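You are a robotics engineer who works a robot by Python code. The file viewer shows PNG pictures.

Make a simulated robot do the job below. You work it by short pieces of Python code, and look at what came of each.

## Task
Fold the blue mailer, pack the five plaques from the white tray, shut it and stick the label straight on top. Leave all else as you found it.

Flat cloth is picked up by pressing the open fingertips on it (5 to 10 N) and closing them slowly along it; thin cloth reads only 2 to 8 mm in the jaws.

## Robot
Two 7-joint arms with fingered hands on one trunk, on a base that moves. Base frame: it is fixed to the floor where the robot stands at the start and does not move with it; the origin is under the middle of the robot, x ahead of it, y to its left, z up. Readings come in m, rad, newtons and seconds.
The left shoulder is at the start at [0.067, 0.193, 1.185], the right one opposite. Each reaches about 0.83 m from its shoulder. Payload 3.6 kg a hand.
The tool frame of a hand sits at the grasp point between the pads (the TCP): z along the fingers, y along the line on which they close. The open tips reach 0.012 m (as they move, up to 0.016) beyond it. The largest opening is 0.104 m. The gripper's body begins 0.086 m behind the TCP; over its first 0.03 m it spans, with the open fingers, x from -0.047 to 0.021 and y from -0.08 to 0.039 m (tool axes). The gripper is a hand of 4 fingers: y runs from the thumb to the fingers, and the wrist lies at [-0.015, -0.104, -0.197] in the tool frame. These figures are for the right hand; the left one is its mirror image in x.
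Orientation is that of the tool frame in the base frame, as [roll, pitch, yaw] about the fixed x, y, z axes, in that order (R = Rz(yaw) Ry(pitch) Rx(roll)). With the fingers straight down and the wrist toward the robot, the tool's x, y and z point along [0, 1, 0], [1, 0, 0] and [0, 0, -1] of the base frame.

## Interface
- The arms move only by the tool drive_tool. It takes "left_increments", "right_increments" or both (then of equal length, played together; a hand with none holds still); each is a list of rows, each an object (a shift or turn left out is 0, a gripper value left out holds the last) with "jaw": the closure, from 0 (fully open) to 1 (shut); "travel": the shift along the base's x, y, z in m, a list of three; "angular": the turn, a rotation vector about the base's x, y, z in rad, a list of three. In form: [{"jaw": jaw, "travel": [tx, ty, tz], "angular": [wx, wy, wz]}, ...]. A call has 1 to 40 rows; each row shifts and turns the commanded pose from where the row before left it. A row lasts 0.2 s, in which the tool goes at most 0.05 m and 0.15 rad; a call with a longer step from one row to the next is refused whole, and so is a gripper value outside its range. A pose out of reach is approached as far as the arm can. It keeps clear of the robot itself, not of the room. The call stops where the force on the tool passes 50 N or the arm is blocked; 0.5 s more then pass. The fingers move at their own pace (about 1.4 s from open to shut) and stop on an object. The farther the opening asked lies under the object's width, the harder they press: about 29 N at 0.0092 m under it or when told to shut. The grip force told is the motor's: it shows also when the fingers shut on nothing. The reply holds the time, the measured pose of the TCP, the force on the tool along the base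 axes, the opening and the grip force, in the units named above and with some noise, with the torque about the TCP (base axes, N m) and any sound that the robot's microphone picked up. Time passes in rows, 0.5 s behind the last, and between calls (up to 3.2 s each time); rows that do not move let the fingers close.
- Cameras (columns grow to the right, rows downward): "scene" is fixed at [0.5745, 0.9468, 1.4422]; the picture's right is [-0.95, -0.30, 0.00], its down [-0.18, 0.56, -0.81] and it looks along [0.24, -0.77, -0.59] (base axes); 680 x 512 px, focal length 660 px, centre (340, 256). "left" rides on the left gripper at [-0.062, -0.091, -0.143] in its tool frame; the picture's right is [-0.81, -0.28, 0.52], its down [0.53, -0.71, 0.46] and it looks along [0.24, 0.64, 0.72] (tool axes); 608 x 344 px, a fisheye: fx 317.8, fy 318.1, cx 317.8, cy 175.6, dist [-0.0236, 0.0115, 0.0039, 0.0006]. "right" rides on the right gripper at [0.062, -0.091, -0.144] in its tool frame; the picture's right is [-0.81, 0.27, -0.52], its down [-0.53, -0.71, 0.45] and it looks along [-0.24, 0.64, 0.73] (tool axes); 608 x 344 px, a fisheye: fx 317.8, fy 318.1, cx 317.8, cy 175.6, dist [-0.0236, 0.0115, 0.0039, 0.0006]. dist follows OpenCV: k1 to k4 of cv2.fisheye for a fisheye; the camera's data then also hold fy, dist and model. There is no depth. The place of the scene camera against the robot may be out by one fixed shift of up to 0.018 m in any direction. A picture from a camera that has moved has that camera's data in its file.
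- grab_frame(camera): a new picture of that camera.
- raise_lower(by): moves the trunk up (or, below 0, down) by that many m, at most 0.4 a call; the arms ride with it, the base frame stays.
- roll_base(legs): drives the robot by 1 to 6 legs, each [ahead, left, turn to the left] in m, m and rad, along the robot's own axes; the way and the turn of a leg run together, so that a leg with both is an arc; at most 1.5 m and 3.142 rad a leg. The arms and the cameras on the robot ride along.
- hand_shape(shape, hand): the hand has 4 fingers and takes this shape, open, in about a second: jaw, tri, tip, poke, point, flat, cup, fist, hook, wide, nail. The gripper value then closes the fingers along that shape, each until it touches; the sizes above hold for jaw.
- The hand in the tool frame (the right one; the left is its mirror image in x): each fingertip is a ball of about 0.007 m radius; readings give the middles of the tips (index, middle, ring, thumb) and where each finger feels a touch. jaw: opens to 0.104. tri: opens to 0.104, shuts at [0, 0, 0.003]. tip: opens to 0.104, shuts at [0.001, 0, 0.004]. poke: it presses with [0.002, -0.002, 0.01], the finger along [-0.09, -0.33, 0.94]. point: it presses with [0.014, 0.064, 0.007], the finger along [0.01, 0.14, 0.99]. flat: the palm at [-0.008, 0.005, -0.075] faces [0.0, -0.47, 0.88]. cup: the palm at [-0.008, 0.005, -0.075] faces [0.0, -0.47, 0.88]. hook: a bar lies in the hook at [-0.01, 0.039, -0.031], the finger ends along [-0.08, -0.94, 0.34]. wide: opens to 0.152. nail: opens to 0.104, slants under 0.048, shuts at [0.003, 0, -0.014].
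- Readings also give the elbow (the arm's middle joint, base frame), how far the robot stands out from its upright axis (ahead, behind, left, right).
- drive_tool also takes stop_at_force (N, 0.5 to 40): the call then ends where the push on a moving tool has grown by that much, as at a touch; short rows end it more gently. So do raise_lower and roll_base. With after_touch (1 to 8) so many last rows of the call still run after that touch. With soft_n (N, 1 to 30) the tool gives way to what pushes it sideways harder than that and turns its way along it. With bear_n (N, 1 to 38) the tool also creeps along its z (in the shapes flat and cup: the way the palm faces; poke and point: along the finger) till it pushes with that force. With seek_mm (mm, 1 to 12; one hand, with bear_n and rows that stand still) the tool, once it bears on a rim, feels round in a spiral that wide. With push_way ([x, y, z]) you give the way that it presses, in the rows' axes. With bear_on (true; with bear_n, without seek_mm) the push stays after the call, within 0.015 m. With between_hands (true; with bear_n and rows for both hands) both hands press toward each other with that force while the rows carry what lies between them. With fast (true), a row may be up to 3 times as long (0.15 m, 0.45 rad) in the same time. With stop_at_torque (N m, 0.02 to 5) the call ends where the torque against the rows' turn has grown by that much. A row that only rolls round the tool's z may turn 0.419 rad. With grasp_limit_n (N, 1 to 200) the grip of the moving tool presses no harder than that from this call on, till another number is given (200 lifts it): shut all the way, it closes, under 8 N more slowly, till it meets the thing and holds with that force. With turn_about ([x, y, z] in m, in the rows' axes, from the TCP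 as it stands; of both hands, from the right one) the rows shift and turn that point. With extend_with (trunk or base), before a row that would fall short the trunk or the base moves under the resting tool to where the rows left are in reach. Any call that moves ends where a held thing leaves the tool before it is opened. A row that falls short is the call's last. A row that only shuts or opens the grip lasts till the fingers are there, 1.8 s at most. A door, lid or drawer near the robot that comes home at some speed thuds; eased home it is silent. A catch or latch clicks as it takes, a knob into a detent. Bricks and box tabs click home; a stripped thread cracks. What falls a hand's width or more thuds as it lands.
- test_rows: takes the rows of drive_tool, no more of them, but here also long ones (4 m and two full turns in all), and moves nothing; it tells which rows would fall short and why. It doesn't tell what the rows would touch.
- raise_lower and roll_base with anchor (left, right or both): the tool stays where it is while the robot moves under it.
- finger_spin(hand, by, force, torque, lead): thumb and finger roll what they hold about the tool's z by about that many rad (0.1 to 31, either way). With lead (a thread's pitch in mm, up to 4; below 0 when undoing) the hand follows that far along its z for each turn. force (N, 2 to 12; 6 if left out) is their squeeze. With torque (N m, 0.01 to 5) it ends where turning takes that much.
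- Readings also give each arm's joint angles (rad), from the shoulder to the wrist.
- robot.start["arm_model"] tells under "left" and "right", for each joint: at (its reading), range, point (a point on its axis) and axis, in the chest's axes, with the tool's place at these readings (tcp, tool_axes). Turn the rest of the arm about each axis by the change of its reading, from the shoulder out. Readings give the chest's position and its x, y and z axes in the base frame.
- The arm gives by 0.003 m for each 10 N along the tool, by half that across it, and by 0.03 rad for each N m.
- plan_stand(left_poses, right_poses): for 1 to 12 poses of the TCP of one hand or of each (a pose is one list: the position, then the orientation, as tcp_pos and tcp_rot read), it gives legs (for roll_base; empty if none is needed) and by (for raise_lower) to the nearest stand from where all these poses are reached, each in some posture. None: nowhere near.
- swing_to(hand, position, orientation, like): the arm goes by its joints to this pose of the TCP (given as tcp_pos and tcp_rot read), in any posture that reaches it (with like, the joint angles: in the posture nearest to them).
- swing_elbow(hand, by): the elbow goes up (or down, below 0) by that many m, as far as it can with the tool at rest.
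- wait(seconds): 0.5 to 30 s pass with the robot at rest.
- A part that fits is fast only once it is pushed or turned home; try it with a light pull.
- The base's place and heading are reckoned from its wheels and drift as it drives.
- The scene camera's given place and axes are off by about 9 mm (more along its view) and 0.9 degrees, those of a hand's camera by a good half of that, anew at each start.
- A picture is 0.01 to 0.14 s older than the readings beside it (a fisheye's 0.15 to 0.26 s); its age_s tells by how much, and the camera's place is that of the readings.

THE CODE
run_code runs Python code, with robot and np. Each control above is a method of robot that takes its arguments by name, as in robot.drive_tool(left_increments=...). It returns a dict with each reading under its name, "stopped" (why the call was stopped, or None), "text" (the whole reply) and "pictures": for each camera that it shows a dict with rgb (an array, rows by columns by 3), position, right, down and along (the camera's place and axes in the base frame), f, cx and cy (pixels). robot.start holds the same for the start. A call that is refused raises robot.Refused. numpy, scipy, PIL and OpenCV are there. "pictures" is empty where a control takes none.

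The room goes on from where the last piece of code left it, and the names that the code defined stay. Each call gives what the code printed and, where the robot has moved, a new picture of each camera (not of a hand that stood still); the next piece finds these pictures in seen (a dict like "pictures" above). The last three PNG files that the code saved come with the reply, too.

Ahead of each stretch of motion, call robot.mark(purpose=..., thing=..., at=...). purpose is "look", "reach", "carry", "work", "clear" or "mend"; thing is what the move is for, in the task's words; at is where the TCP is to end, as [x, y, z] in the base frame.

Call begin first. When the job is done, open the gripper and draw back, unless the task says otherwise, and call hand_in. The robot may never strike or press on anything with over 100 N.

Request:
begin()

```text
The code runs in /workdir/runs/start0.
time_s: 0.0
left_tcp_pos: [0.6, 0.0729, 0.9959]
left_tcp_rot: [3.141, -0.001, 1.571]
left_force: [0.1, -0.2, -0.8]
left_moment: [-0.01, -0.01, 0.02]
left_gripper_width: 0.1037
left_finger_force: 0.1
left_shape: jaw
left_fingertips: [[-0.0058, 0.0582, 0.0025], [0.0104, 0.0582, 0.0044], [0.0277, 0.0598, 0.0001], [0.0002, -0.0586, 0.0018]]
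left_joint angles: [1.452, 0.3, -0.696, 1.691, 0.45, -1.756, 0.714]
left_elbow: [0.3333, 0.265, 1.0336]
right_tcp_pos: [0.3615, -0.3274, 0.968]
right_tcp_rot: [3.141, 0.002, 1.573]
right_force: [0.4, 0.2, 0.3]
right_moment: [-0.01, 0.01, 0.03]
right_gripper_width: 0.1036
right_finger_force: 0.1
right_shape: jaw
right_fingertips: [[0.0061, 0.0589, 0.003], [-0.0109, 0.059, 0.0042], [-0.0276, 0.0597, -0.0003], [-0.0006, -0.0588, 0.0022]]
right_joint angles: [-0.045, 1.08, 0.667, 2.508, 1.021, -1.426, 0.572]
right_elbow: [0.0187, -0.4785, 1.0556]
trunk travel left (down, up): [-0.417, 0.119]
robot x, y, heading: [0.0019, -0.0005, 0.003]
stands out: [0.677, 0.26, 0.339, 0.553]
chest position: [0.0487, 0.0003, 1.1929]
chest axes: [[0.8929, 0.0, -0.4503], [0.0, 1.0, 0.0], [0.4503, 0.0, 0.8929]]
at 0 s; pictures: scene, right, left
```

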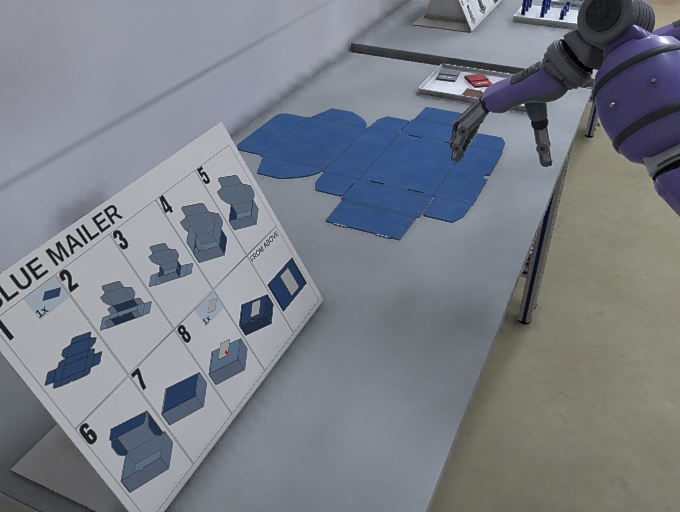

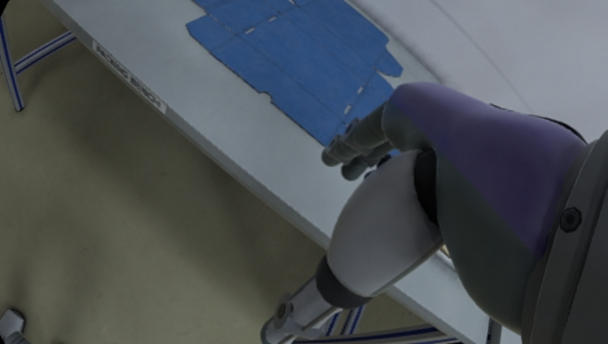

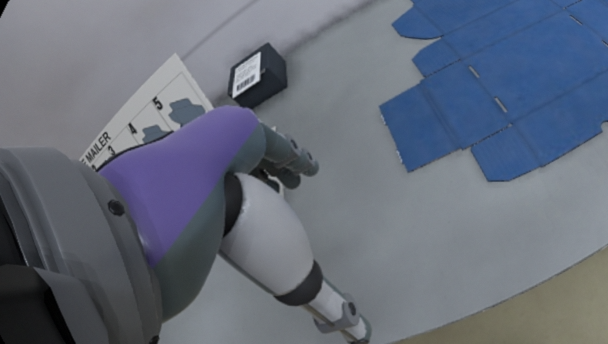

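```python
import numpy as np, cv2
from PIL import Image
print(robot.start.keys())
for k,v in robot.start.items():
    if k not in('pictures','text'): print(k, v)
P=robot.start['pictures']
for c,p in P.items():
    print(c,{k:(v if k!='rgb' else v.shape) for k,v in p.items()})
def crop(img,x0,y0,x1,y1,s,name):
    im=Image.fromarray(img[y0:y1,x0:x1]).resize((int((x1-x0)*s),int((y1-y0)*s)),Image.BICUBIC)
    im.save(name)
crop(P['scene']['rgb'],0,110,340,512,3,'a.png')
crop(P['scene']['rgb'],220,40,560,260,4,'b.png')
```

```text
dict_keys(['stopped', 'text', 'time_s', 'left_tcp_pos', 'left_tcp_rot', 'left_force', 'left_moment', 'left_gripper_width', 'left_finger_force', 'left_shape', 'left_fingertips', 'left_joint angles', 'left_elbow', 'right_tcp_pos', 'right_tcp_rot', 'right_force', 'right_moment', 'right_gripper_width', 'right_finger_force', 'right_shape', 'right_fingertips', 'right_joint angles', 'right_elbow', 'trunk travel left (down, up)', 'robot x, y, heading', 'stands out', 'chest position', 'chest axes', 'pictures', 'arm_model'])
stopped None
time_s 0.0
left_tcp_pos [0.6, 0.0729, 0.9959]
left_tcp_rot [3.141, -0.001, 1.571]
left_force [0.1, -0.2, -0.8]
left_moment [-0.01, -0.01, 0.02]
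left_gripper_width 0.1037
left_finger_force 0.1
left_shape jaw
left_fingertips [[-0.0058, 0.0582, 0.0025], [0.0104, 0.0582, 0.0044], [0.0277, 0.0598, 0.0001], [0.0002, -0.0586, 0.0018]]
left_joint angles [1.452, 0.3, -0.696, 1.691, 0.45, -1.756, 0.714]
left_elbow [0.3333, 0.265, 1.0336]
right_tcp_pos [0.3615, -0.3274, 0.968]
right_tcp_rot [3.141, 0.002, 1.573]
right_force [0.4, 0.2, 0.3]
right_moment [-0.01, 0.01, 0.03]
right_gripper_width 0.1036
right_finger_force 0.1
right_shape jaw
right_fingertips [[0.0061, 0.0589, 0.003], [-0.0109, 0.059, 0.0042], [-0.0276, 0.0597, -0.0003], [-0.0006, -0.0588, 0.0022]]
right_joint angles [-0.045, 1.08, 0.667, 2.508, 1.021, -1.426, 0.572]
right_elbow [0.0187, -0.4785, 1.0556]
trunk travel left (down, up) [-0.417, 0.119]
robot x, y, heading [0.0019, -0.0005, 0.003]
stands out [0.677, 0.26, 0.339, 0.553]
chest position [0.0487, 0.0003, 1.1929]
chest axes [[0.8929, 0.0, -0.4503], [0.0, 1.0, 0.0], [0.4503, 0.0, 0.8929]]
arm_model {'left': {'at': [1.45246, 0.30002, -0.69621, 1.69087, 0.44995, -1.75598, 0.71401], 'range': [[-1.15192, 2.96706], [-0.40143, 2.56563], [-2.56563, 2.56563], [0.03491, 2.51327], [-2.86234, 2.86234], [-2.00713, 2.00713], [-3.00197, 3.00197]], 'point': [[0.02, 0.1246, 0.0], [0.02, 0.1926, 0.0], [0.1088, 0.2203, -0.0106], [0.3241, 0.267, -0.0136], [0.3676, 0.2141, 0.0546], [0.3996, 0.088, 0.201], [0.4489, 0.088, 0.1767]], 'axis': [[0.0, -1.0, 0.0], [0.1181, 0.0, 0.993], [-0.9486, -0.2956, 0.1128], [0.1495, -0.733, -0.6636], [-0.1632, 0.6437, -0.7477], [-0.2895, -0.7557, -0.5874], [-0.897, 0.0, 0.4421]], 'slides': [False, False, False, False, False, False, False], 'tcp': [0.5816, 0.073, 0.0719], 'tool_axes': [[0.0, 1.0, 0.0], [0.8929, 0.0, 0.4503], [0.4503, 0.0, -0.8929]]}, 'right': {'at': [-0.04608, 1.07984, 0.66706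, 2.50821, 1.02119, -1.42524, 0.57334], 'range': [[-1.15192, 2.96706], [-0.40143, 2.56563], [-2.56563, 2.56563], [0.03491, 2.51327], [-2.86234, 2.86234], [-2.00713, 2.00713], [-3.00197, 3.00197]], 'point': [[0.02, -0.1246, 0.0], [0.02, -0.1926, 0.0], [0.018, -0.2752, -0.0441], [0.0368, -0.4763, -0.1321], [0.1013, -0.4488, -0.0655], [0.1986, -0.3434, 0.0678], [0.248, -0.3434, 0.0436]], 'axis': [[0.0, -1.0, 0.0], [-0.9989, 0.0, 0.046], [-0.0217, -0.8819, -0.4709], [-0.5862, -0.3703, 0.7206], [0.4968, 0.5382, 0.6808], [0.2394, -0.839, 0.4886], [0.8974, -0.0008, -0.4412]], 'slides': [False, False, False, False, False, False, False], 'tcp': [0.3808, -0.3286, -0.0611], 'tool_axes': [[-0.0001, 1.0, -0.0021], [0.8924, 0.0011, 0.4512], [0.4512, -0.0018, -0.8924]]}}
scene {'position': array([0.5745, 0.9468, 1.4422]), 'right': array([-0.9539, -0.3002,  0.    ]), 'down': array([-0.1771,  0.5625, -0.8076]), 'along': array([ 0.2425, -0.7704, -0.5897]), 'f': 659.5, 'cx': 340.0, 'cy': 256.0, 'age_s': 0.03, 'rgb': (512, 680, 3)}
right {'position': array([ 0.2703, -0.2663,  1.1107]), 'right': array([ 0.2761, -0.8088,  0.5192]), 'down': array([-0.7121, -0.5349, -0.4546]), 'along': array([ 0.6454, -0.2442, -0.7238]), 'f': 317.8, 'cx': 317.8, 'cy': 175.6, 'fy': 318.1, 'dist': array([-0.0236,  0.0115,  0.0039,  0.0006]), 'model': 'fisheye', 'age_s': 0.227, 'rgb': (344, 608, 3)}
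left {'position': array([0.5095, 0.0123, 1.1399]), 'right': array([-0.2751, -0.8103, -0.5175]), 'down': array([-0.7139,  0.5327, -0.4546]), 'along': array([ 0.644 ,  0.2444, -0.725 ]), 'f': 317.8, 'cx': 317.8, 'cy': 175.6, 'fy': 318.1, 'dist': array([-0.0236,  0.0115,  0.0039,  0.0006]), 'model': 'fisheye', 'age_s': 0.189, 'rgb': (344, 608, 3)}
at 0 s; pictures: a.png, b.png
```

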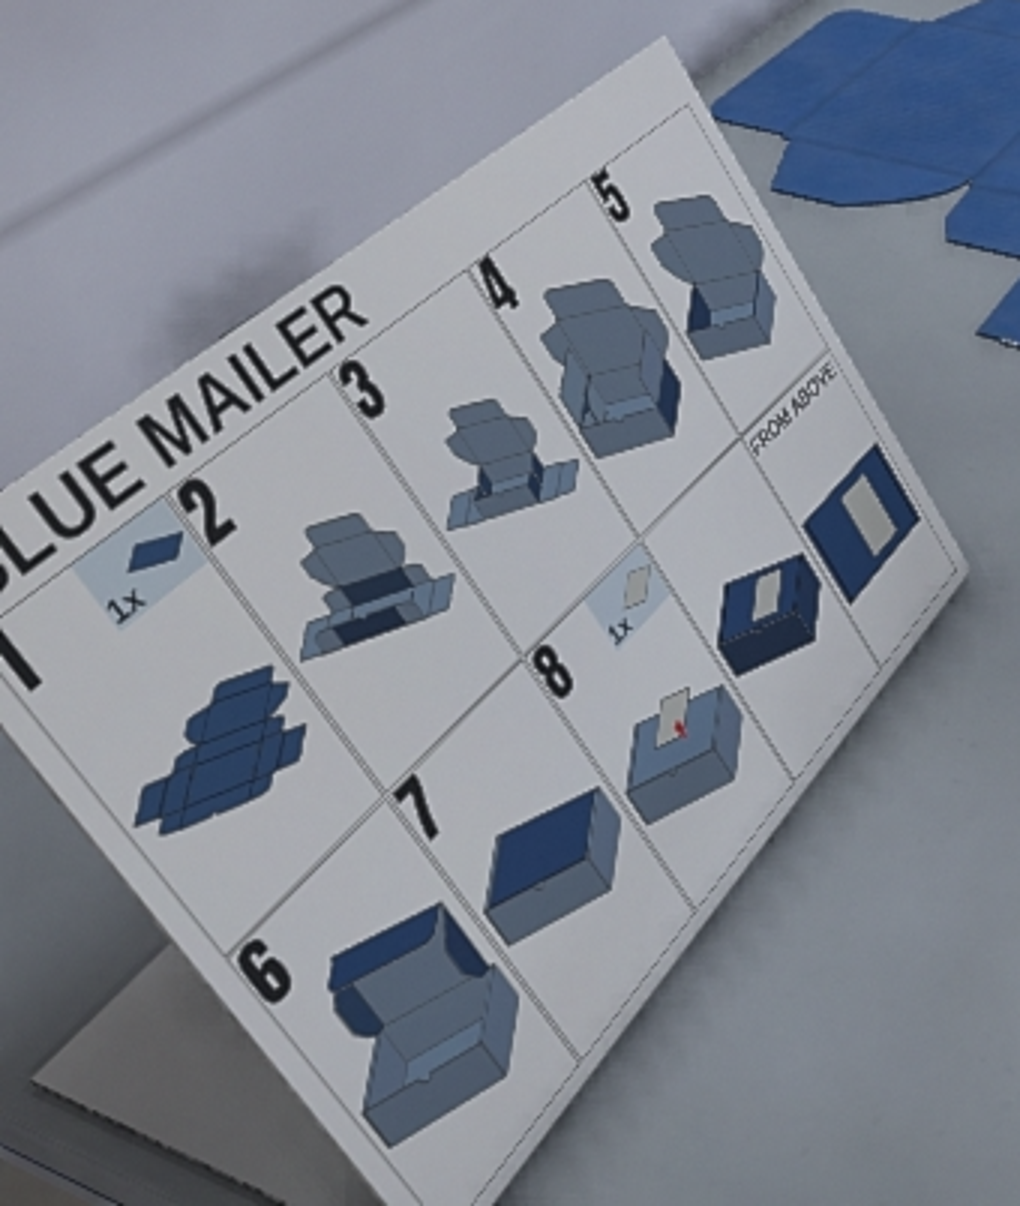

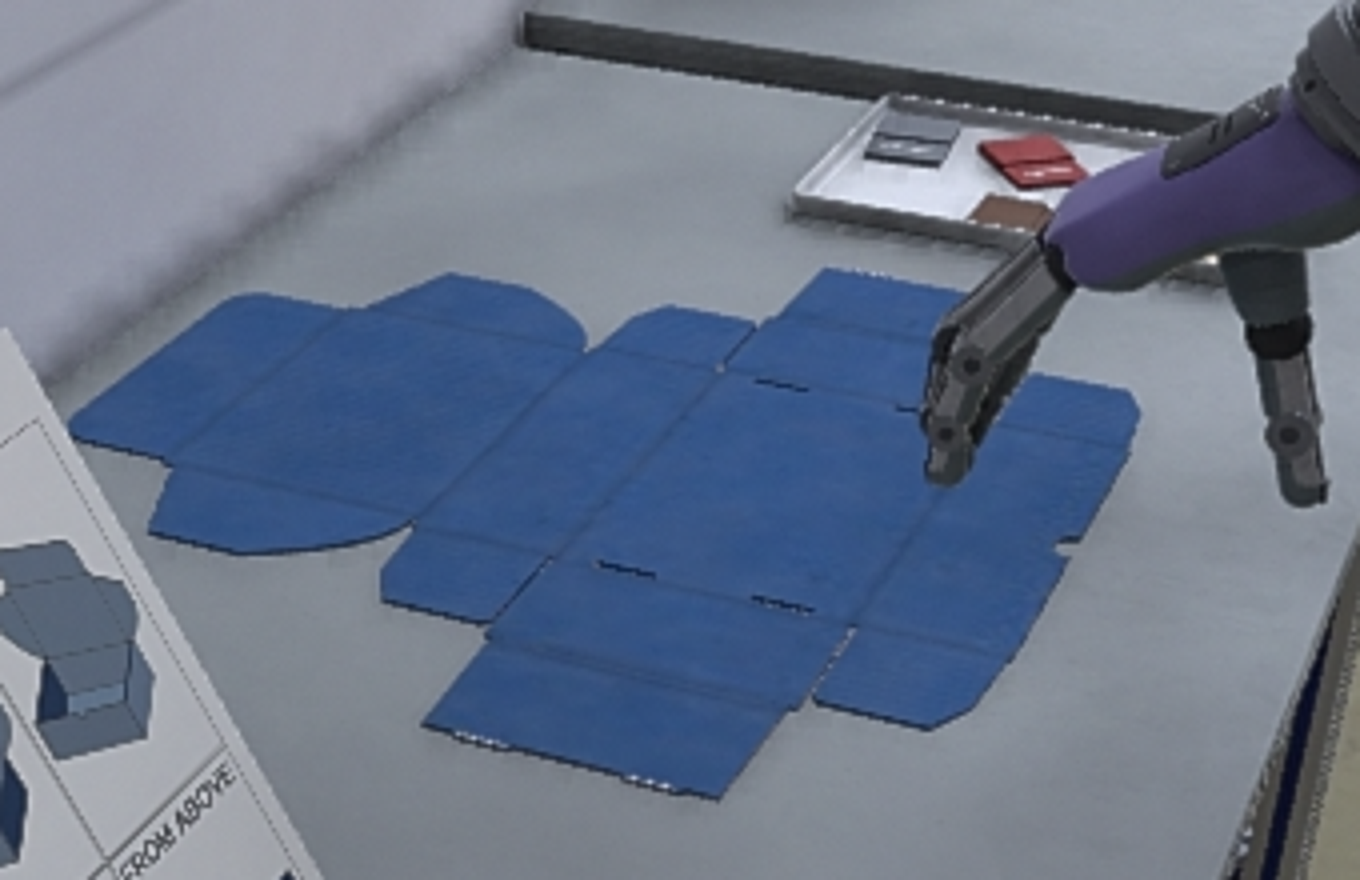

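```python
def grab(cam,n=6):
    ims=[];p=None
    for i in range(n):
        r=robot.grab_frame(camera=cam)
        p=r['pictures'][cam] if 'pictures' in r else r
        ims.append(p['rgb'].astype(np.float32))
    q=dict(p); q['rgb']=np.clip(np.mean(ims,0),0,255).astype(np.uint8)
    return q
S0=grab('scene');L0=grab('left');R0=grab('right')
def gam(img,g=0.7):
    return (255*(img/255.)**g).astype(np.uint8)
crop(gam(L0['rgb']),304,0,608,200,4.5,'a.png')
crop(gam(R0['rgb']),150,0,454,200,4.5,'b.png')
crop(gam(L0['rgb']),150,20,354,200,6,'c.png')
print(L0['position'],R0['position'])
```

```text
[0.5095 0.0123 1.1399] [ 0.2703 -0.2663  1.1107]
at 0 s; pictures: a.png, b.png, c.png
```

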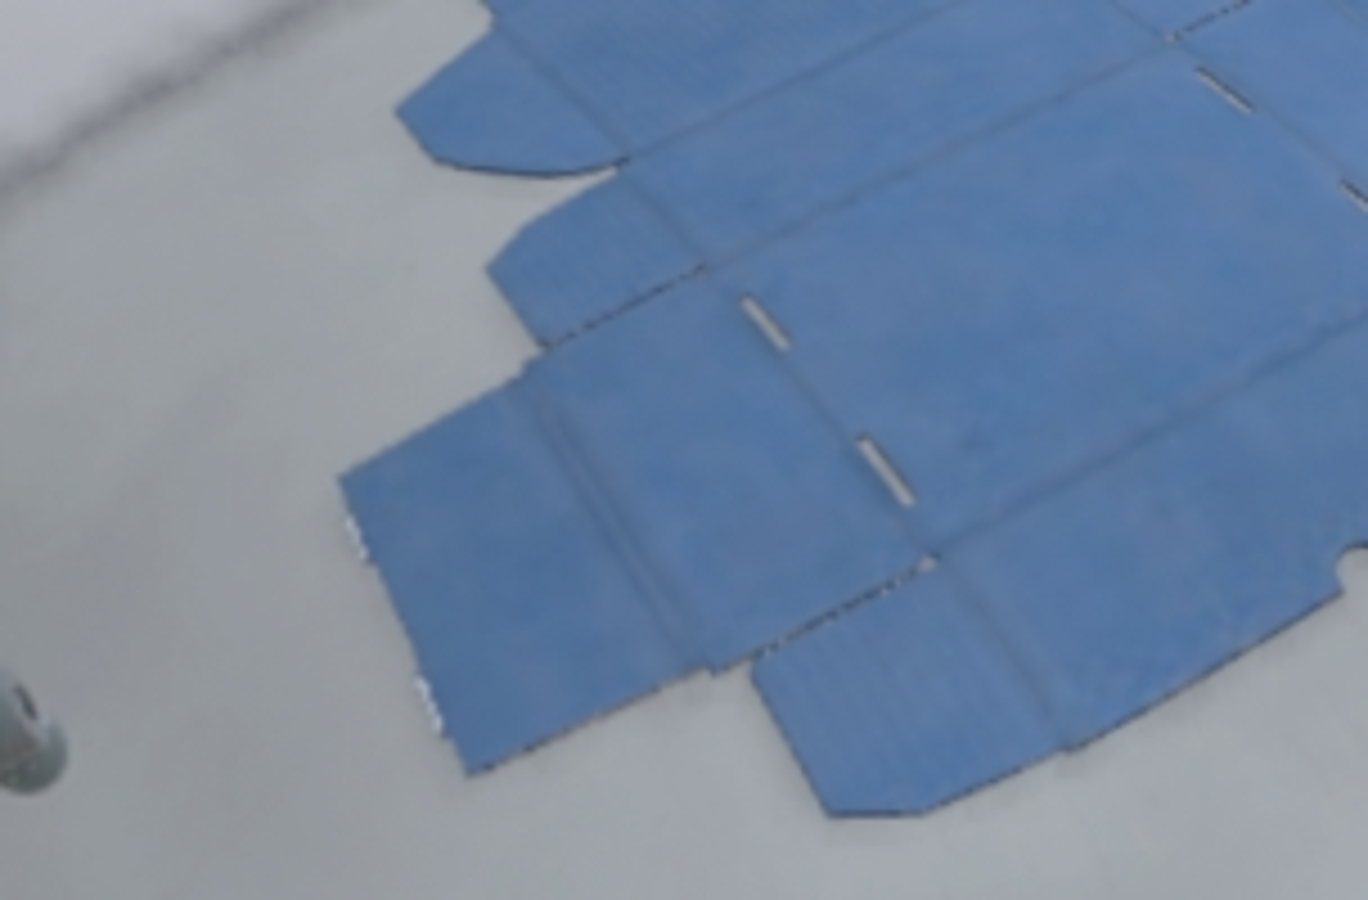

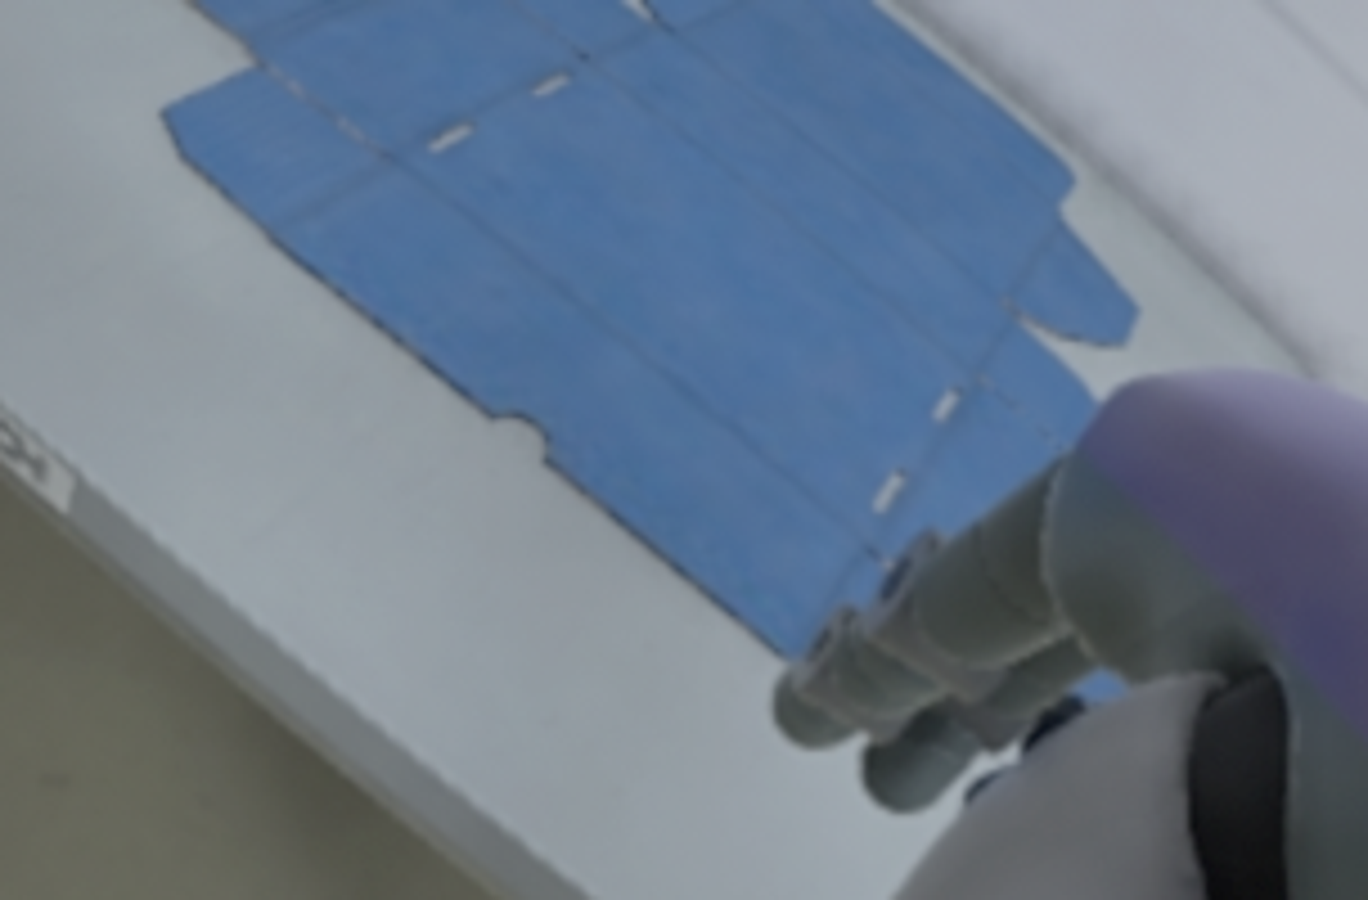

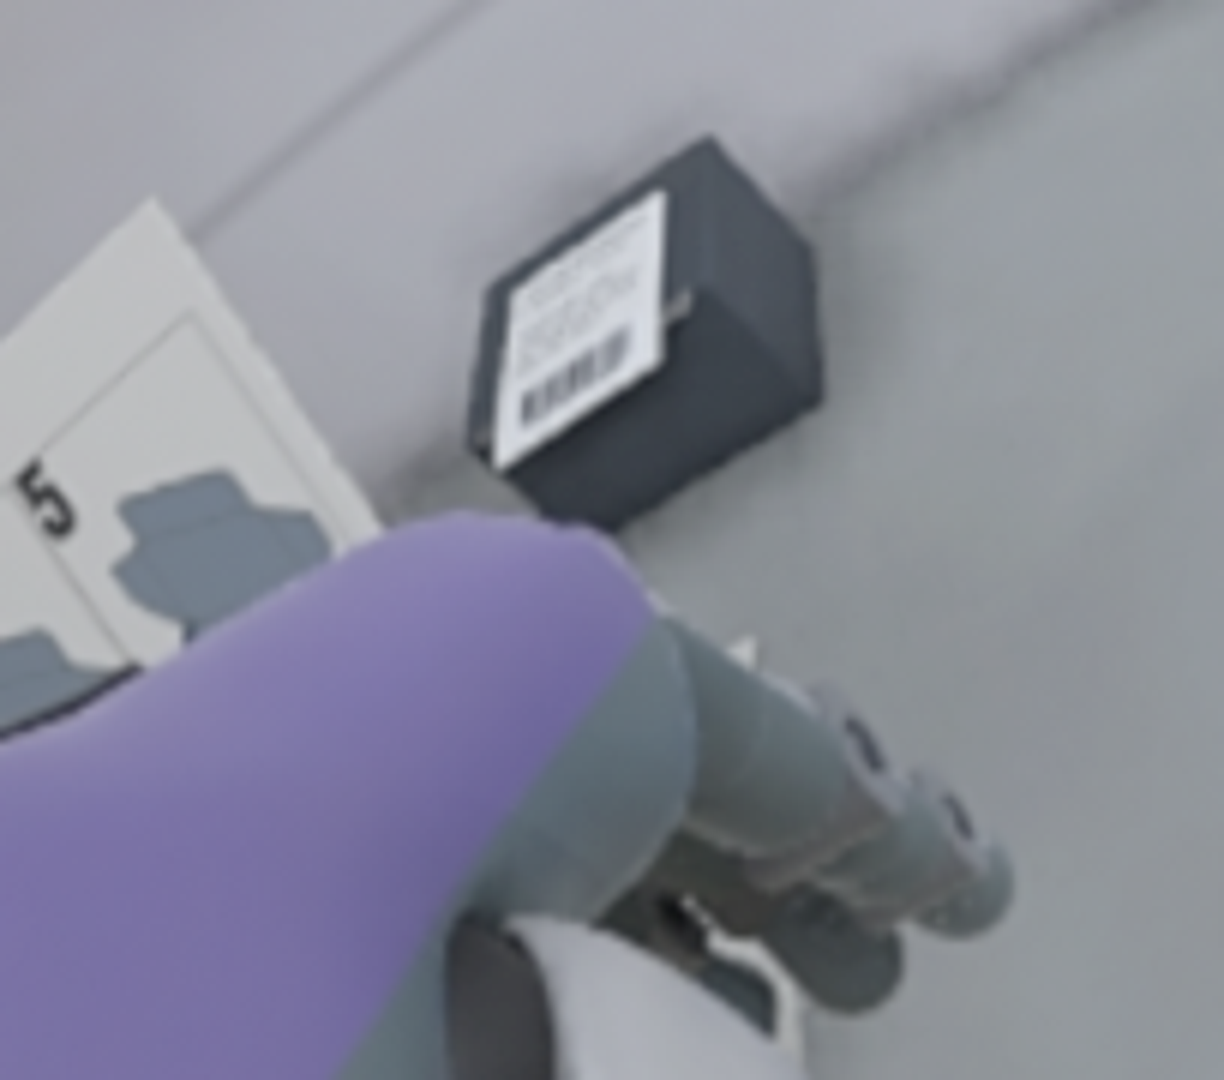

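```python
def camR(p): return np.array([p['right'],p['down'],p['along']],float)
def ray(p,u,v):
    if p.get('model')=='fisheye':
        K=np.array([[p['f'],0,p['cx']],[0,p['fy'],p['cy']],[0,0,1.]])
        x=(u-p['cx'])/p['f']; y=(v-p['cy'])/p['fy']
        td=np.hypot(x,y); k=p['dist']; t=td
        for i in range(20):
            t=td/(1+k[0]*t**2+k[1]*t**4+k[2]*t**6+k[3]*t**8)
        d=np.array([np.sin(t)*x/max(td,1e-9),np.sin(t)*y/max(td,1e-9),np.cos(t)])
    else:
        d=np.array([(u-p['cx'])/p['f'],(v-p['cy'])/p['f'],1.]); d/=np.linalg.norm(d)
    return np.array(p['position'],float), camR(p).T@d
def proj(p,X):
    X=np.asarray(X,float); c=(X-np.array(p['position']))@camR(p).T
    if p.get('model')=='fisheye':
        r=np.hypot(c[...,0],c[...,1]); t=np.arctan2(r,c[...,2]); k=p['dist']
        td=t*(1+k[0]*t**2+k[1]*t**4+k[2]*t**6+k[3]*t**8); s=td/np.maximum(r,1e-9)
        return np.stack([p['cx']+p['f']*c[...,0]*s,p['cy']+p['fy']*c[...,1]*s],-1)
    return np.stack([p['cx']+p['f']*c[...,0]/c[...,2],p['cy']+p['f']*c[...,1]/c[...,2]],-1)
def onz(p,u,v,z):
    o,d=ray(p,u,v); return o+d*(z-o[2])/d[2]
def tri(obs):
    A=np.zeros((3,3));b=np.zeros(3);rs=[]
    for p,u,v in obs:
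        o,d=ray(p,u,v); M=np.eye(3)-np.outer(d,d);A+=M;b+=M@o;rs.append((o,M))
    X=np.linalg.solve(A,b)
    return X,[round(float(np.linalg.norm(M@(X-o))),4) for o,M in rs]
np.set_printoptions(precision=4,suppress=True,linewidth=160)
sl=lambda x,y:(L0,304+x/4.5-.5,y/4.5-.5)
sr=lambda x,y:(R0,150+x/4.5-.5,y/4.5-.5)
ss=lambda x,y:(S0,220+x/4-.5,40+y/4-.5)
pts={'slotLback':[sl(765,322),sr(551,85),ss(626,570)],
'slotLfront':[sl(886,470),sr(451,137),ss(783,605)],
'slotRback':[sl(1224,90),sr(946,405),ss(782,385)],
'earFL':[sl(829,815),sr(163,113),ss(930,729)],
'notchL':[sl(1341,594),sr(493,417),ss(1066,558)],
'lidflapL':[sl(395,108),ss(149,532)],
'innerLf':[sl(469,776),ss(719,798)],
'innerLb':[sl(339,479),ss(423,724)]}
for k,o in pts.items():
    print(k,tri(o), tri(o[:2])[0])
```

```text
slotLback (array([ 0.8432, -0.1644,  0.7844]), [0.0107, 0.0031, 0.0081]) [ 0.8301 -0.1627  0.7898]
slotLfront (array([ 0.7616, -0.1532,  0.7858]), [0.0093, 0.0019, 0.0076]) [ 0.7525 -0.152   0.7895]
slotRback (array([ 0.815 , -0.3931,  0.7828]), [0.0103, 0.0028, 0.0076]) [ 0.8063 -0.3886  0.7851]
earFL (array([ 0.6757, -0.0671,  0.7862]), [0.0069, 0.0007, 0.0064]) [ 0.6695 -0.0672  0.789 ]
notchL (array([ 0.6364, -0.239 ,  0.7854]), [0.0085, 0.001, 0.0084]) [ 0.6321 -0.2376  0.7841]
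lidflapL (array([ 1.0933, -0.1413,  0.7729]), [0.0092, 0.0092]) [ 1.0933 -0.1413  0.7729]
innerLf (array([0.7544, 0.0114, 0.7813]), [0.0078, 0.0078]) [0.7544 0.0114 0.7813]
innerLb (array([ 0.8983, -0.0087,  0.7767]), [0.0091, 0.0091]) [ 0.8983 -0.0087  0.7767]
at 0 s; pictures: none, as the robot has not moved
```

```python
def ortho(p,z,x0,x1,y0,y1,res=0.0005,grid=0.05,g=0.7):
    # image: up = +x, left = +y
    xs=np.arange(x1,x0,-res); ys=np.arange(y1,y0,-res)
    X,Y=np.meshgrid(xs,ys,indexing='ij')
    uv=proj(p,np.stack([X,Y,np.full_like(X,z)],-1)).astype(np.float32)
    im=cv2.remap(gam(p['rgb'],g),uv[...,0],uv[...,1],cv2.INTER_CUBIC)
    im=np.ascontiguousarray(im)
    if grid:
        for x in np.arange(np.ceil(x0/grid)*grid,x1,grid):
            r=int(round((x1-x)/res)); cv2.line(im,(0,r),(12,r),(255,255,0),1); cv2.putText(im,'%.2f'%x,(14,r+4),0,0.4,(255,255,0),1)
            for y in np.arange(np.ceil(y0/grid)*grid,y1,grid):
                c=int(round((y1-y)/res)); cv2.drawMarker(im,(c,r),(255,255,0),cv2.MARKER_CROSS,5,1)
        for y in np.arange(np.ceil(y0/grid)*grid,y1,grid):
            c=int(round((y1-y)/res)); cv2.putText(im,'%.2f'%y,(c-16,12),0,0.4,(255,255,0),1)
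    return im
def save(im,n): Image.fromarray(im).save(n)
save(ortho(S0,0.787,0.45,1.3,-0.95,0.35,0.001),'a.png')
save(ortho(L0,0.787,0.45,1.3,-0.7,0.5,0.001),'b.png')
save(ortho(R0,0.787,0.45,1.3,-0.95,0.35,0.001),'c.png')
```

```text
at 0 s; pictures: a.png, b.png, c.png
```

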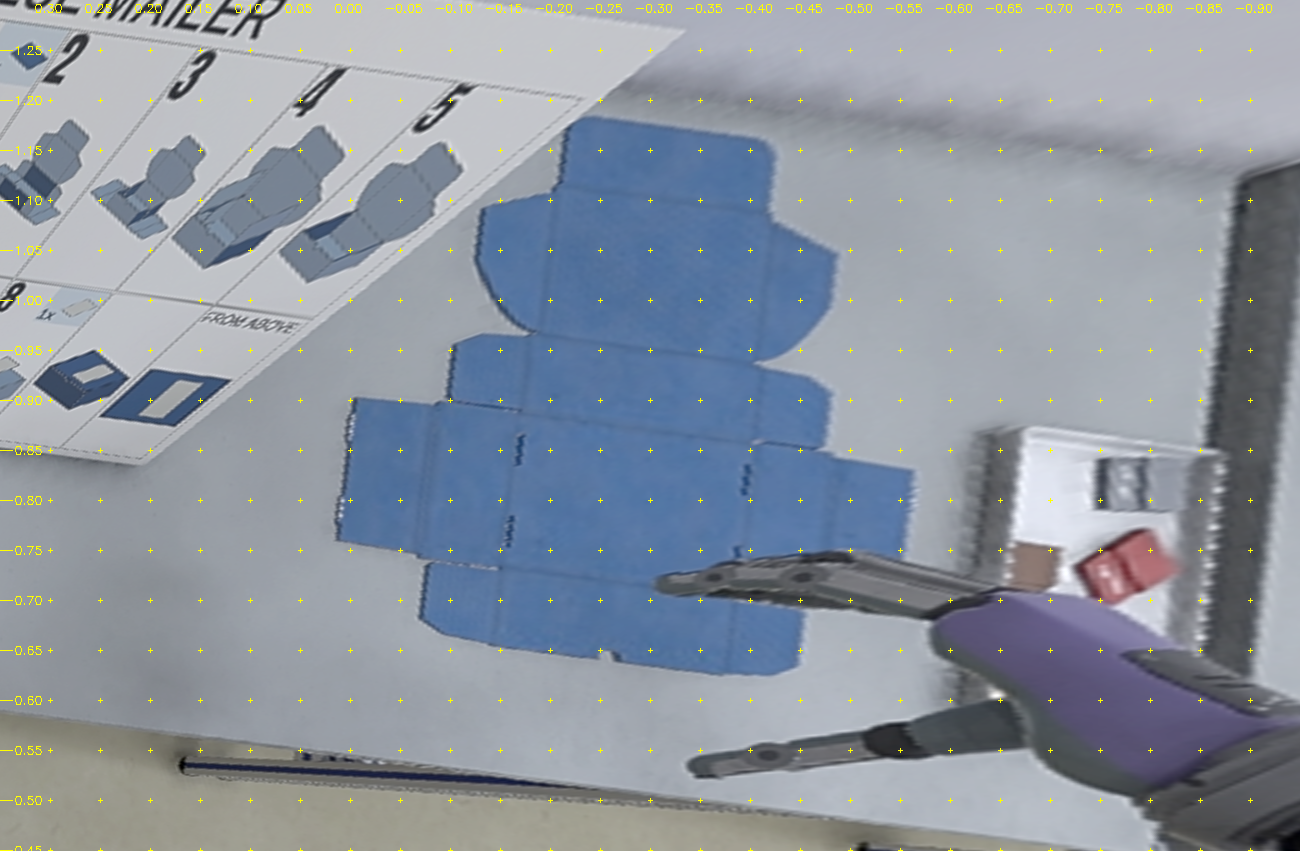

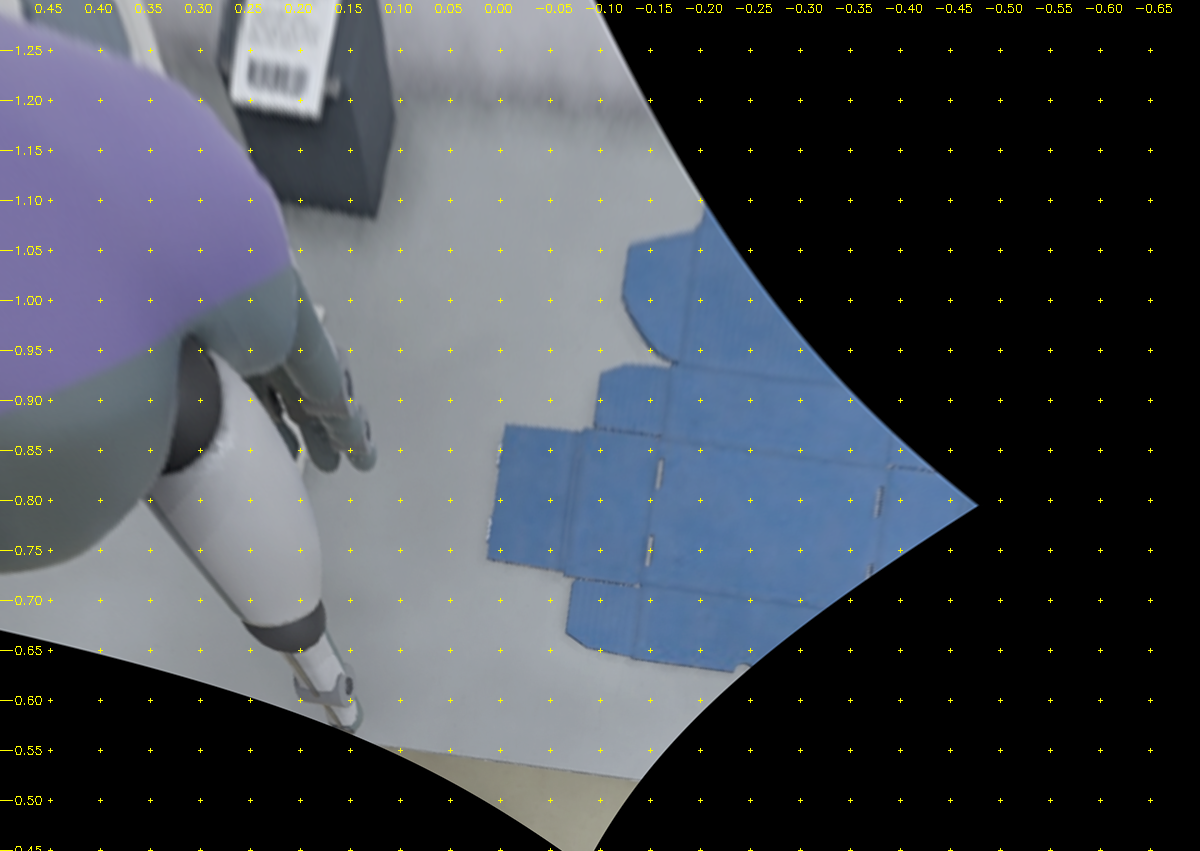

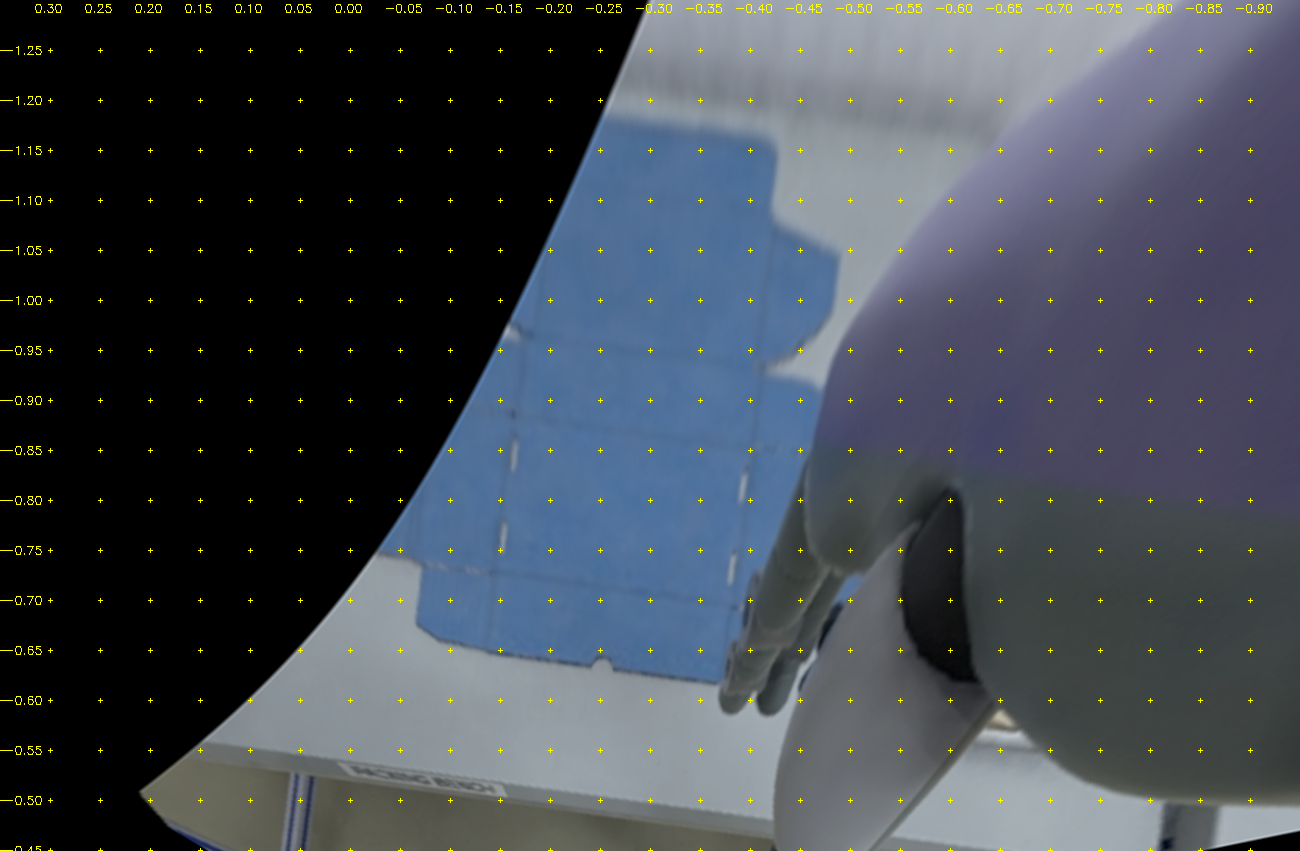

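```python
S0=grab('scene',16)
# card grid corners in scene pixels (from the 3x crop at 0,110)
c3=lambda x,y:(x/3-.5,110+y/3-.5)
src=np.float32([c3(165,497),c3(688,104),c3(953,570),c3(580,1058)])
dst=np.float32([[300,60],[1500,60],[1500,860],[300,860]])
H=cv2.getPerspectiveTransform(src,dst)
im=cv2.warpPerspective(gam(S0['rgb'],0.8),H,(1560,900),flags=cv2.INTER_CUBIC)
save(im,'a.png')
crop(gam(S0['rgb'],0.8),190,240,330,400,7,'b.png')
crop(gam(S0['rgb'],0.8),410,55,530,125,10,'c.png')
```

```text
at 0 s; pictures: a.png, b.png, c.png
```

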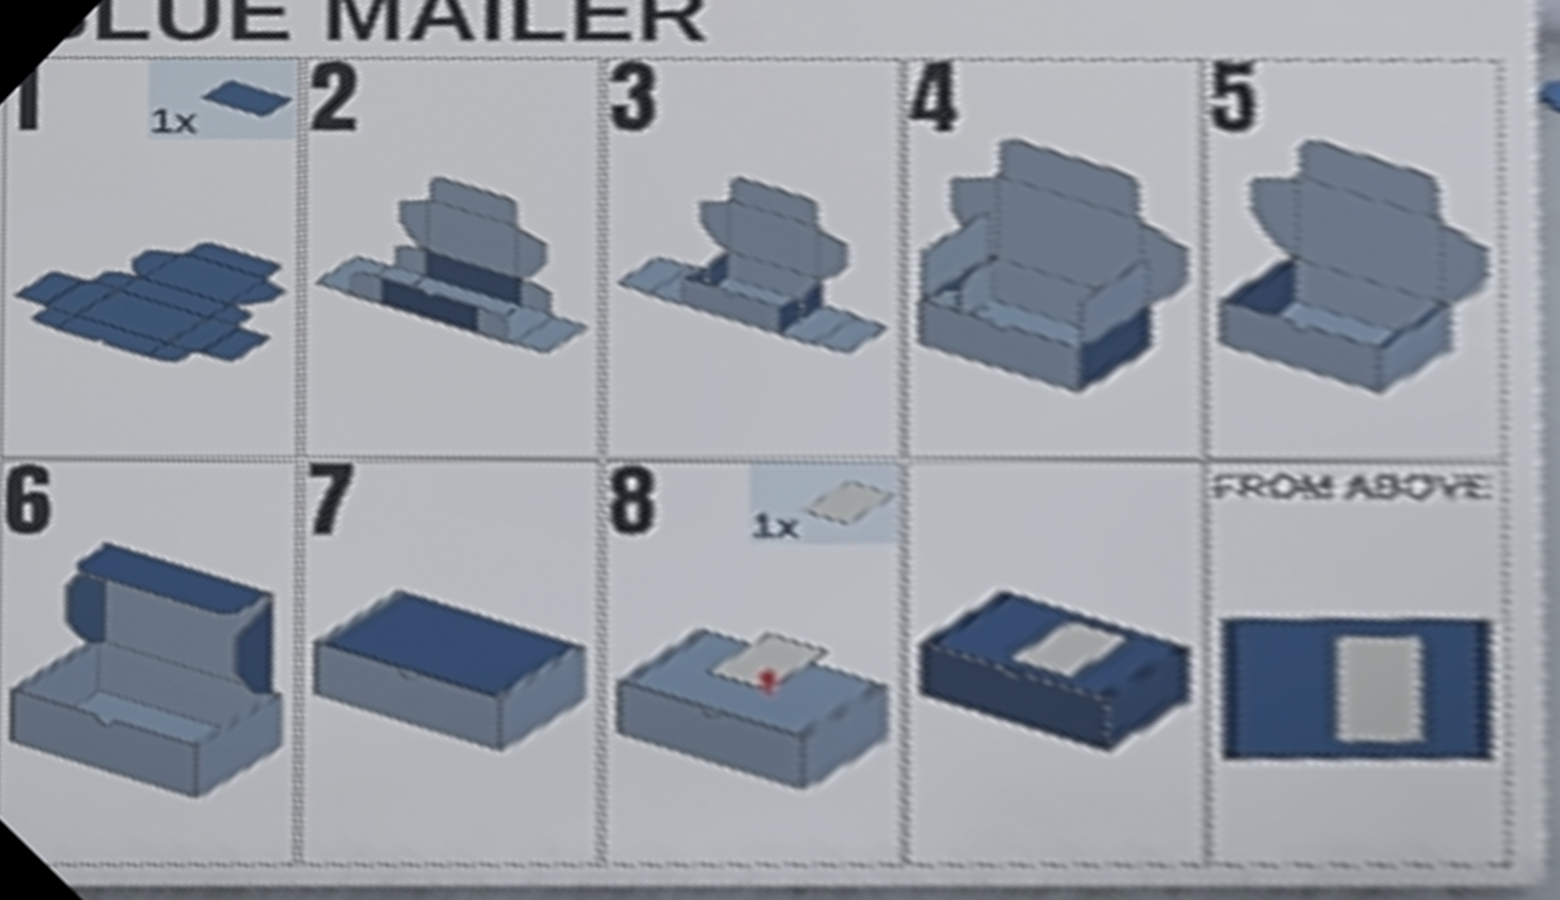

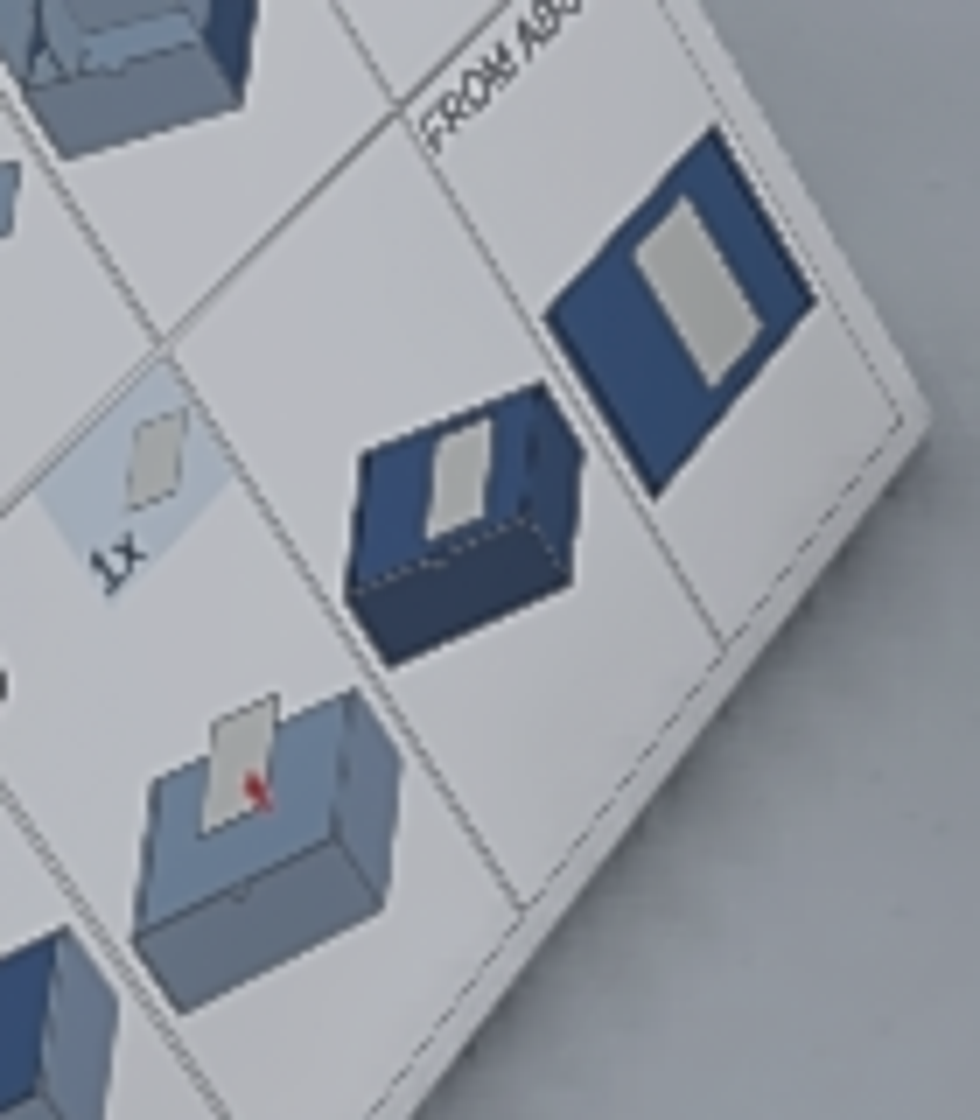

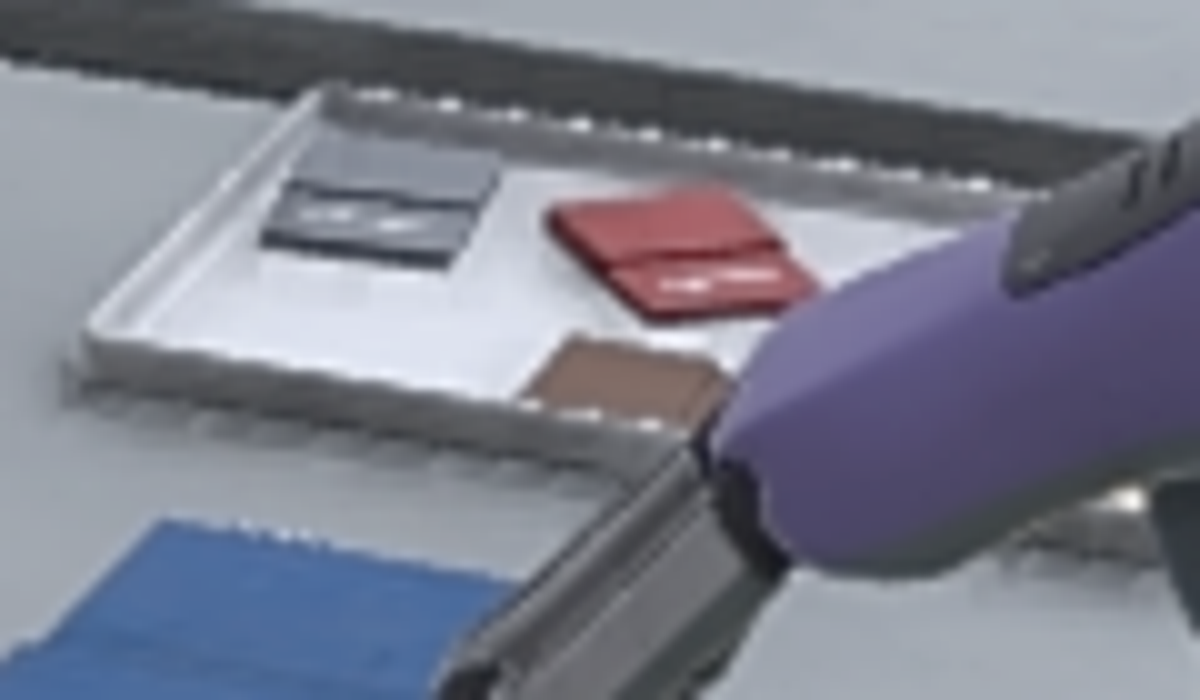

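```python
from scipy.spatial.transform import Rotation as Rot
from scipy.optimize import least_squares
# named points: (camera obs)
obs={
'slLb':[sl(765,322),sr(551,85),ss(626,570)],
'slLf':[sl(886,470),sr(451,137),ss(783,605)],
'slRb':[sl(1224,90),sr(946,405),ss(782,385)],
'slRf':[sr(889,491)],
'cFL':[sl(935,557),sr(392,157),ss(855,625)],
'cBL':[sl(707,266),sr(588,57),ss(553,557)],
'cBR':[sl(1170,39),ss(719,369)],
'earFL1':[sl(829,815),sr(163,113),ss(930,729)],
'earFL2':[sl(922,813),sr(183,158),ss(974,709)],
'earFL0':[sl(752,668),ss(813,701)],
'fwL':[sl(1069,751),sr(272,238),ss(1010,660)],
'notchL':[sl(1341,594),sr(493,417),ss(1066,558)],
'notchR':[sr(546,461),ss(1080,541)],
'lfL1':[sl(395,108),ss(149,532)],
'lfL2':[sl(436,160),ss(240,553)],
'lfL0':[sl(495,25),ss(169,464)],
'lfLh':[sl(627,160),ss(413,522)],
'earBL1':[sl(486,267),ss(381,601)],
'earBL2':[sl(525,226),ss(381,568)],
'earBL0':[sl(541,347),ss(490,622)],
'innLf':[sl(469,776),ss(719,798)],
'innLb':[sl(339,479),ss(423,724)],
'outLf':[sl(712,674),ss(797,709)],
'lfR1':[sr(1139,311),ss(451,273)],
'lfR0':[sr(1060,210),ss(356,309)],
'lfRh':[sr(1008,302),ss(587,350)],
'innRb':[ss(824,268)],
'earBR0':[ss(755,322)],
'earFR1':[ss(1128,391)],
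'tuckL':[ss(69,431)],
}
cams=[S0,L0,R0]
def adj(p,d):
    q=dict(p); R=Rot.from_rotvec(d[3:6]).as_matrix()
    q['position']=np.array(p['position'])+d[:3]
    for k in('right','down','along'): q[k]=R@np.array(p[k])
    return q
names=list(obs)
def res(x,flat=True):
    z=x[0]; cs=[adj(c,x[1+6*i:7+6*i]) for i,c in enumerate(cams)]
    r=[]
    for i,(sp,sa) in enumerate([(0.009,0.009),(0.003,0.005),(0.003,0.005)]):
        r+=list(x[1+6*i:4+6*i]/sp)+list(x[4+6*i:7+6*i]/sa)
    for j,n in enumerate(names):
        X=np.array([x[19+2*j],x[20+2*j],z])
        for p,u,v in obs[n]:
            ci=[k for k,c in enumerate(cams) if c['position'][0]==p['position'][0]][0]
            r+=list((proj(cs[ci],X)-[u,v])/0.5)
    return np.array(r)
x0=np.r_[0.785,np.zeros(18),np.concatenate([onz(*obs[n][0],0.785)[:2] for n in names])]
s=least_squares(res,x0); x=s.x
print('z',x[0],'cost',s.cost); print(x[1:19].reshape(3,6))
PT={n:x[19+2*j:21+2*j] for j,n in enumerate(names)}
cs=[adj(c,x[1+6*i:7+6*i]) for i,c in enumerate(cams)]
C=(PT['slLb']+PT['slLf']+PT['slRb']+PT['slRf'])/4
v=(PT['slLb']+PT['slLf']-PT['slRb']-PT['slRf']); v/=np.linalg.norm(v); u=np.array([v[1],-v[0]])
print(C,np.degrees(np.arctan2(u[1],u[0])))
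for n in names:
    o=[(cs[[k for k,c in enumerate(cams) if c['position'][0]==p['position'][0]][0]],a,b) for p,a,b in obs[n]]
    print(n,np.array([(PT[n]-C)@u,(PT[n]-C)@v]), (tri(o)[0][2]-x[0]).round(4) if len(o)>1 else '')
cov=np.linalg.inv(s.jac.T@s.jac); print('sd z',np.sqrt(cov[0,0]))
```

```text
z 0.7759758604130598 cost 24.7883656538044
[[-0.0014  0.0053 -0.0143 -0.0028 -0.0026 -0.0054]
 [-0.0015 -0.0001  0.0056  0.0023 -0.0071  0.0027]
 [ 0.0016 -0.0005 -0.004  -0.0029  0.0114 -0.0032]]
[ 0.7888 -0.2759] -7.510157554309739
slLb [0.0411 0.1156] -0.0001
slLf [-0.0411  0.1158] 0.0005
slRb [ 0.0412 -0.116 ] -0.0003
slRf [-0.0412 -0.1155] 
cFL [-0.0784  0.1202] 0.0016
cBL [0.0801 0.1187] 0.0011
cBR [ 0.0806 -0.1218] -0.0014
earFL1 [-0.1381  0.1914] -0.0005
earFL2 [-0.1511  0.1673] 0.0001
earFL0 [-0.0827  0.1902] -0.0015
fwL [-0.1554  0.1188] -0.0007
notchL [-0.1561  0.0133] -0.0002
notchR [-0.1566 -0.0104] -0.0012
lfL1 [0.2783 0.1786] -0.0005
lfL2 [0.2245 0.1791] -0.0009
lfL0 [0.3059 0.11  ] -0.0011
lfLh [0.1599 0.1128] -0.0013
earBL1 [0.1396 0.191 ] -0.0013
earBL2 [0.1523 0.1659] 0.0008
earBL0 [0.0821 0.1907] 0.0016
innLf [-0.0714  0.2836] -0.0004
innLb [0.0719 0.2833] -0.001
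outLf [-0.0783  0.2016] 0.0001
lfR1 [ 0.2767 -0.1814] -0.0016
lfR0 [ 0.306  -0.1091] 0.0005
lfRh [ 0.1592 -0.1136] 0.0006
innRb [ 0.0719 -0.2812] 
earBR0 [ 0.0835 -0.1894] 
earFR1 [-0.1378 -0.1891] 
tuckL [0.3755 0.099 ] 
sd z 0.003588325966412427
at 0 s; pictures: none, as the robot has not moved
```

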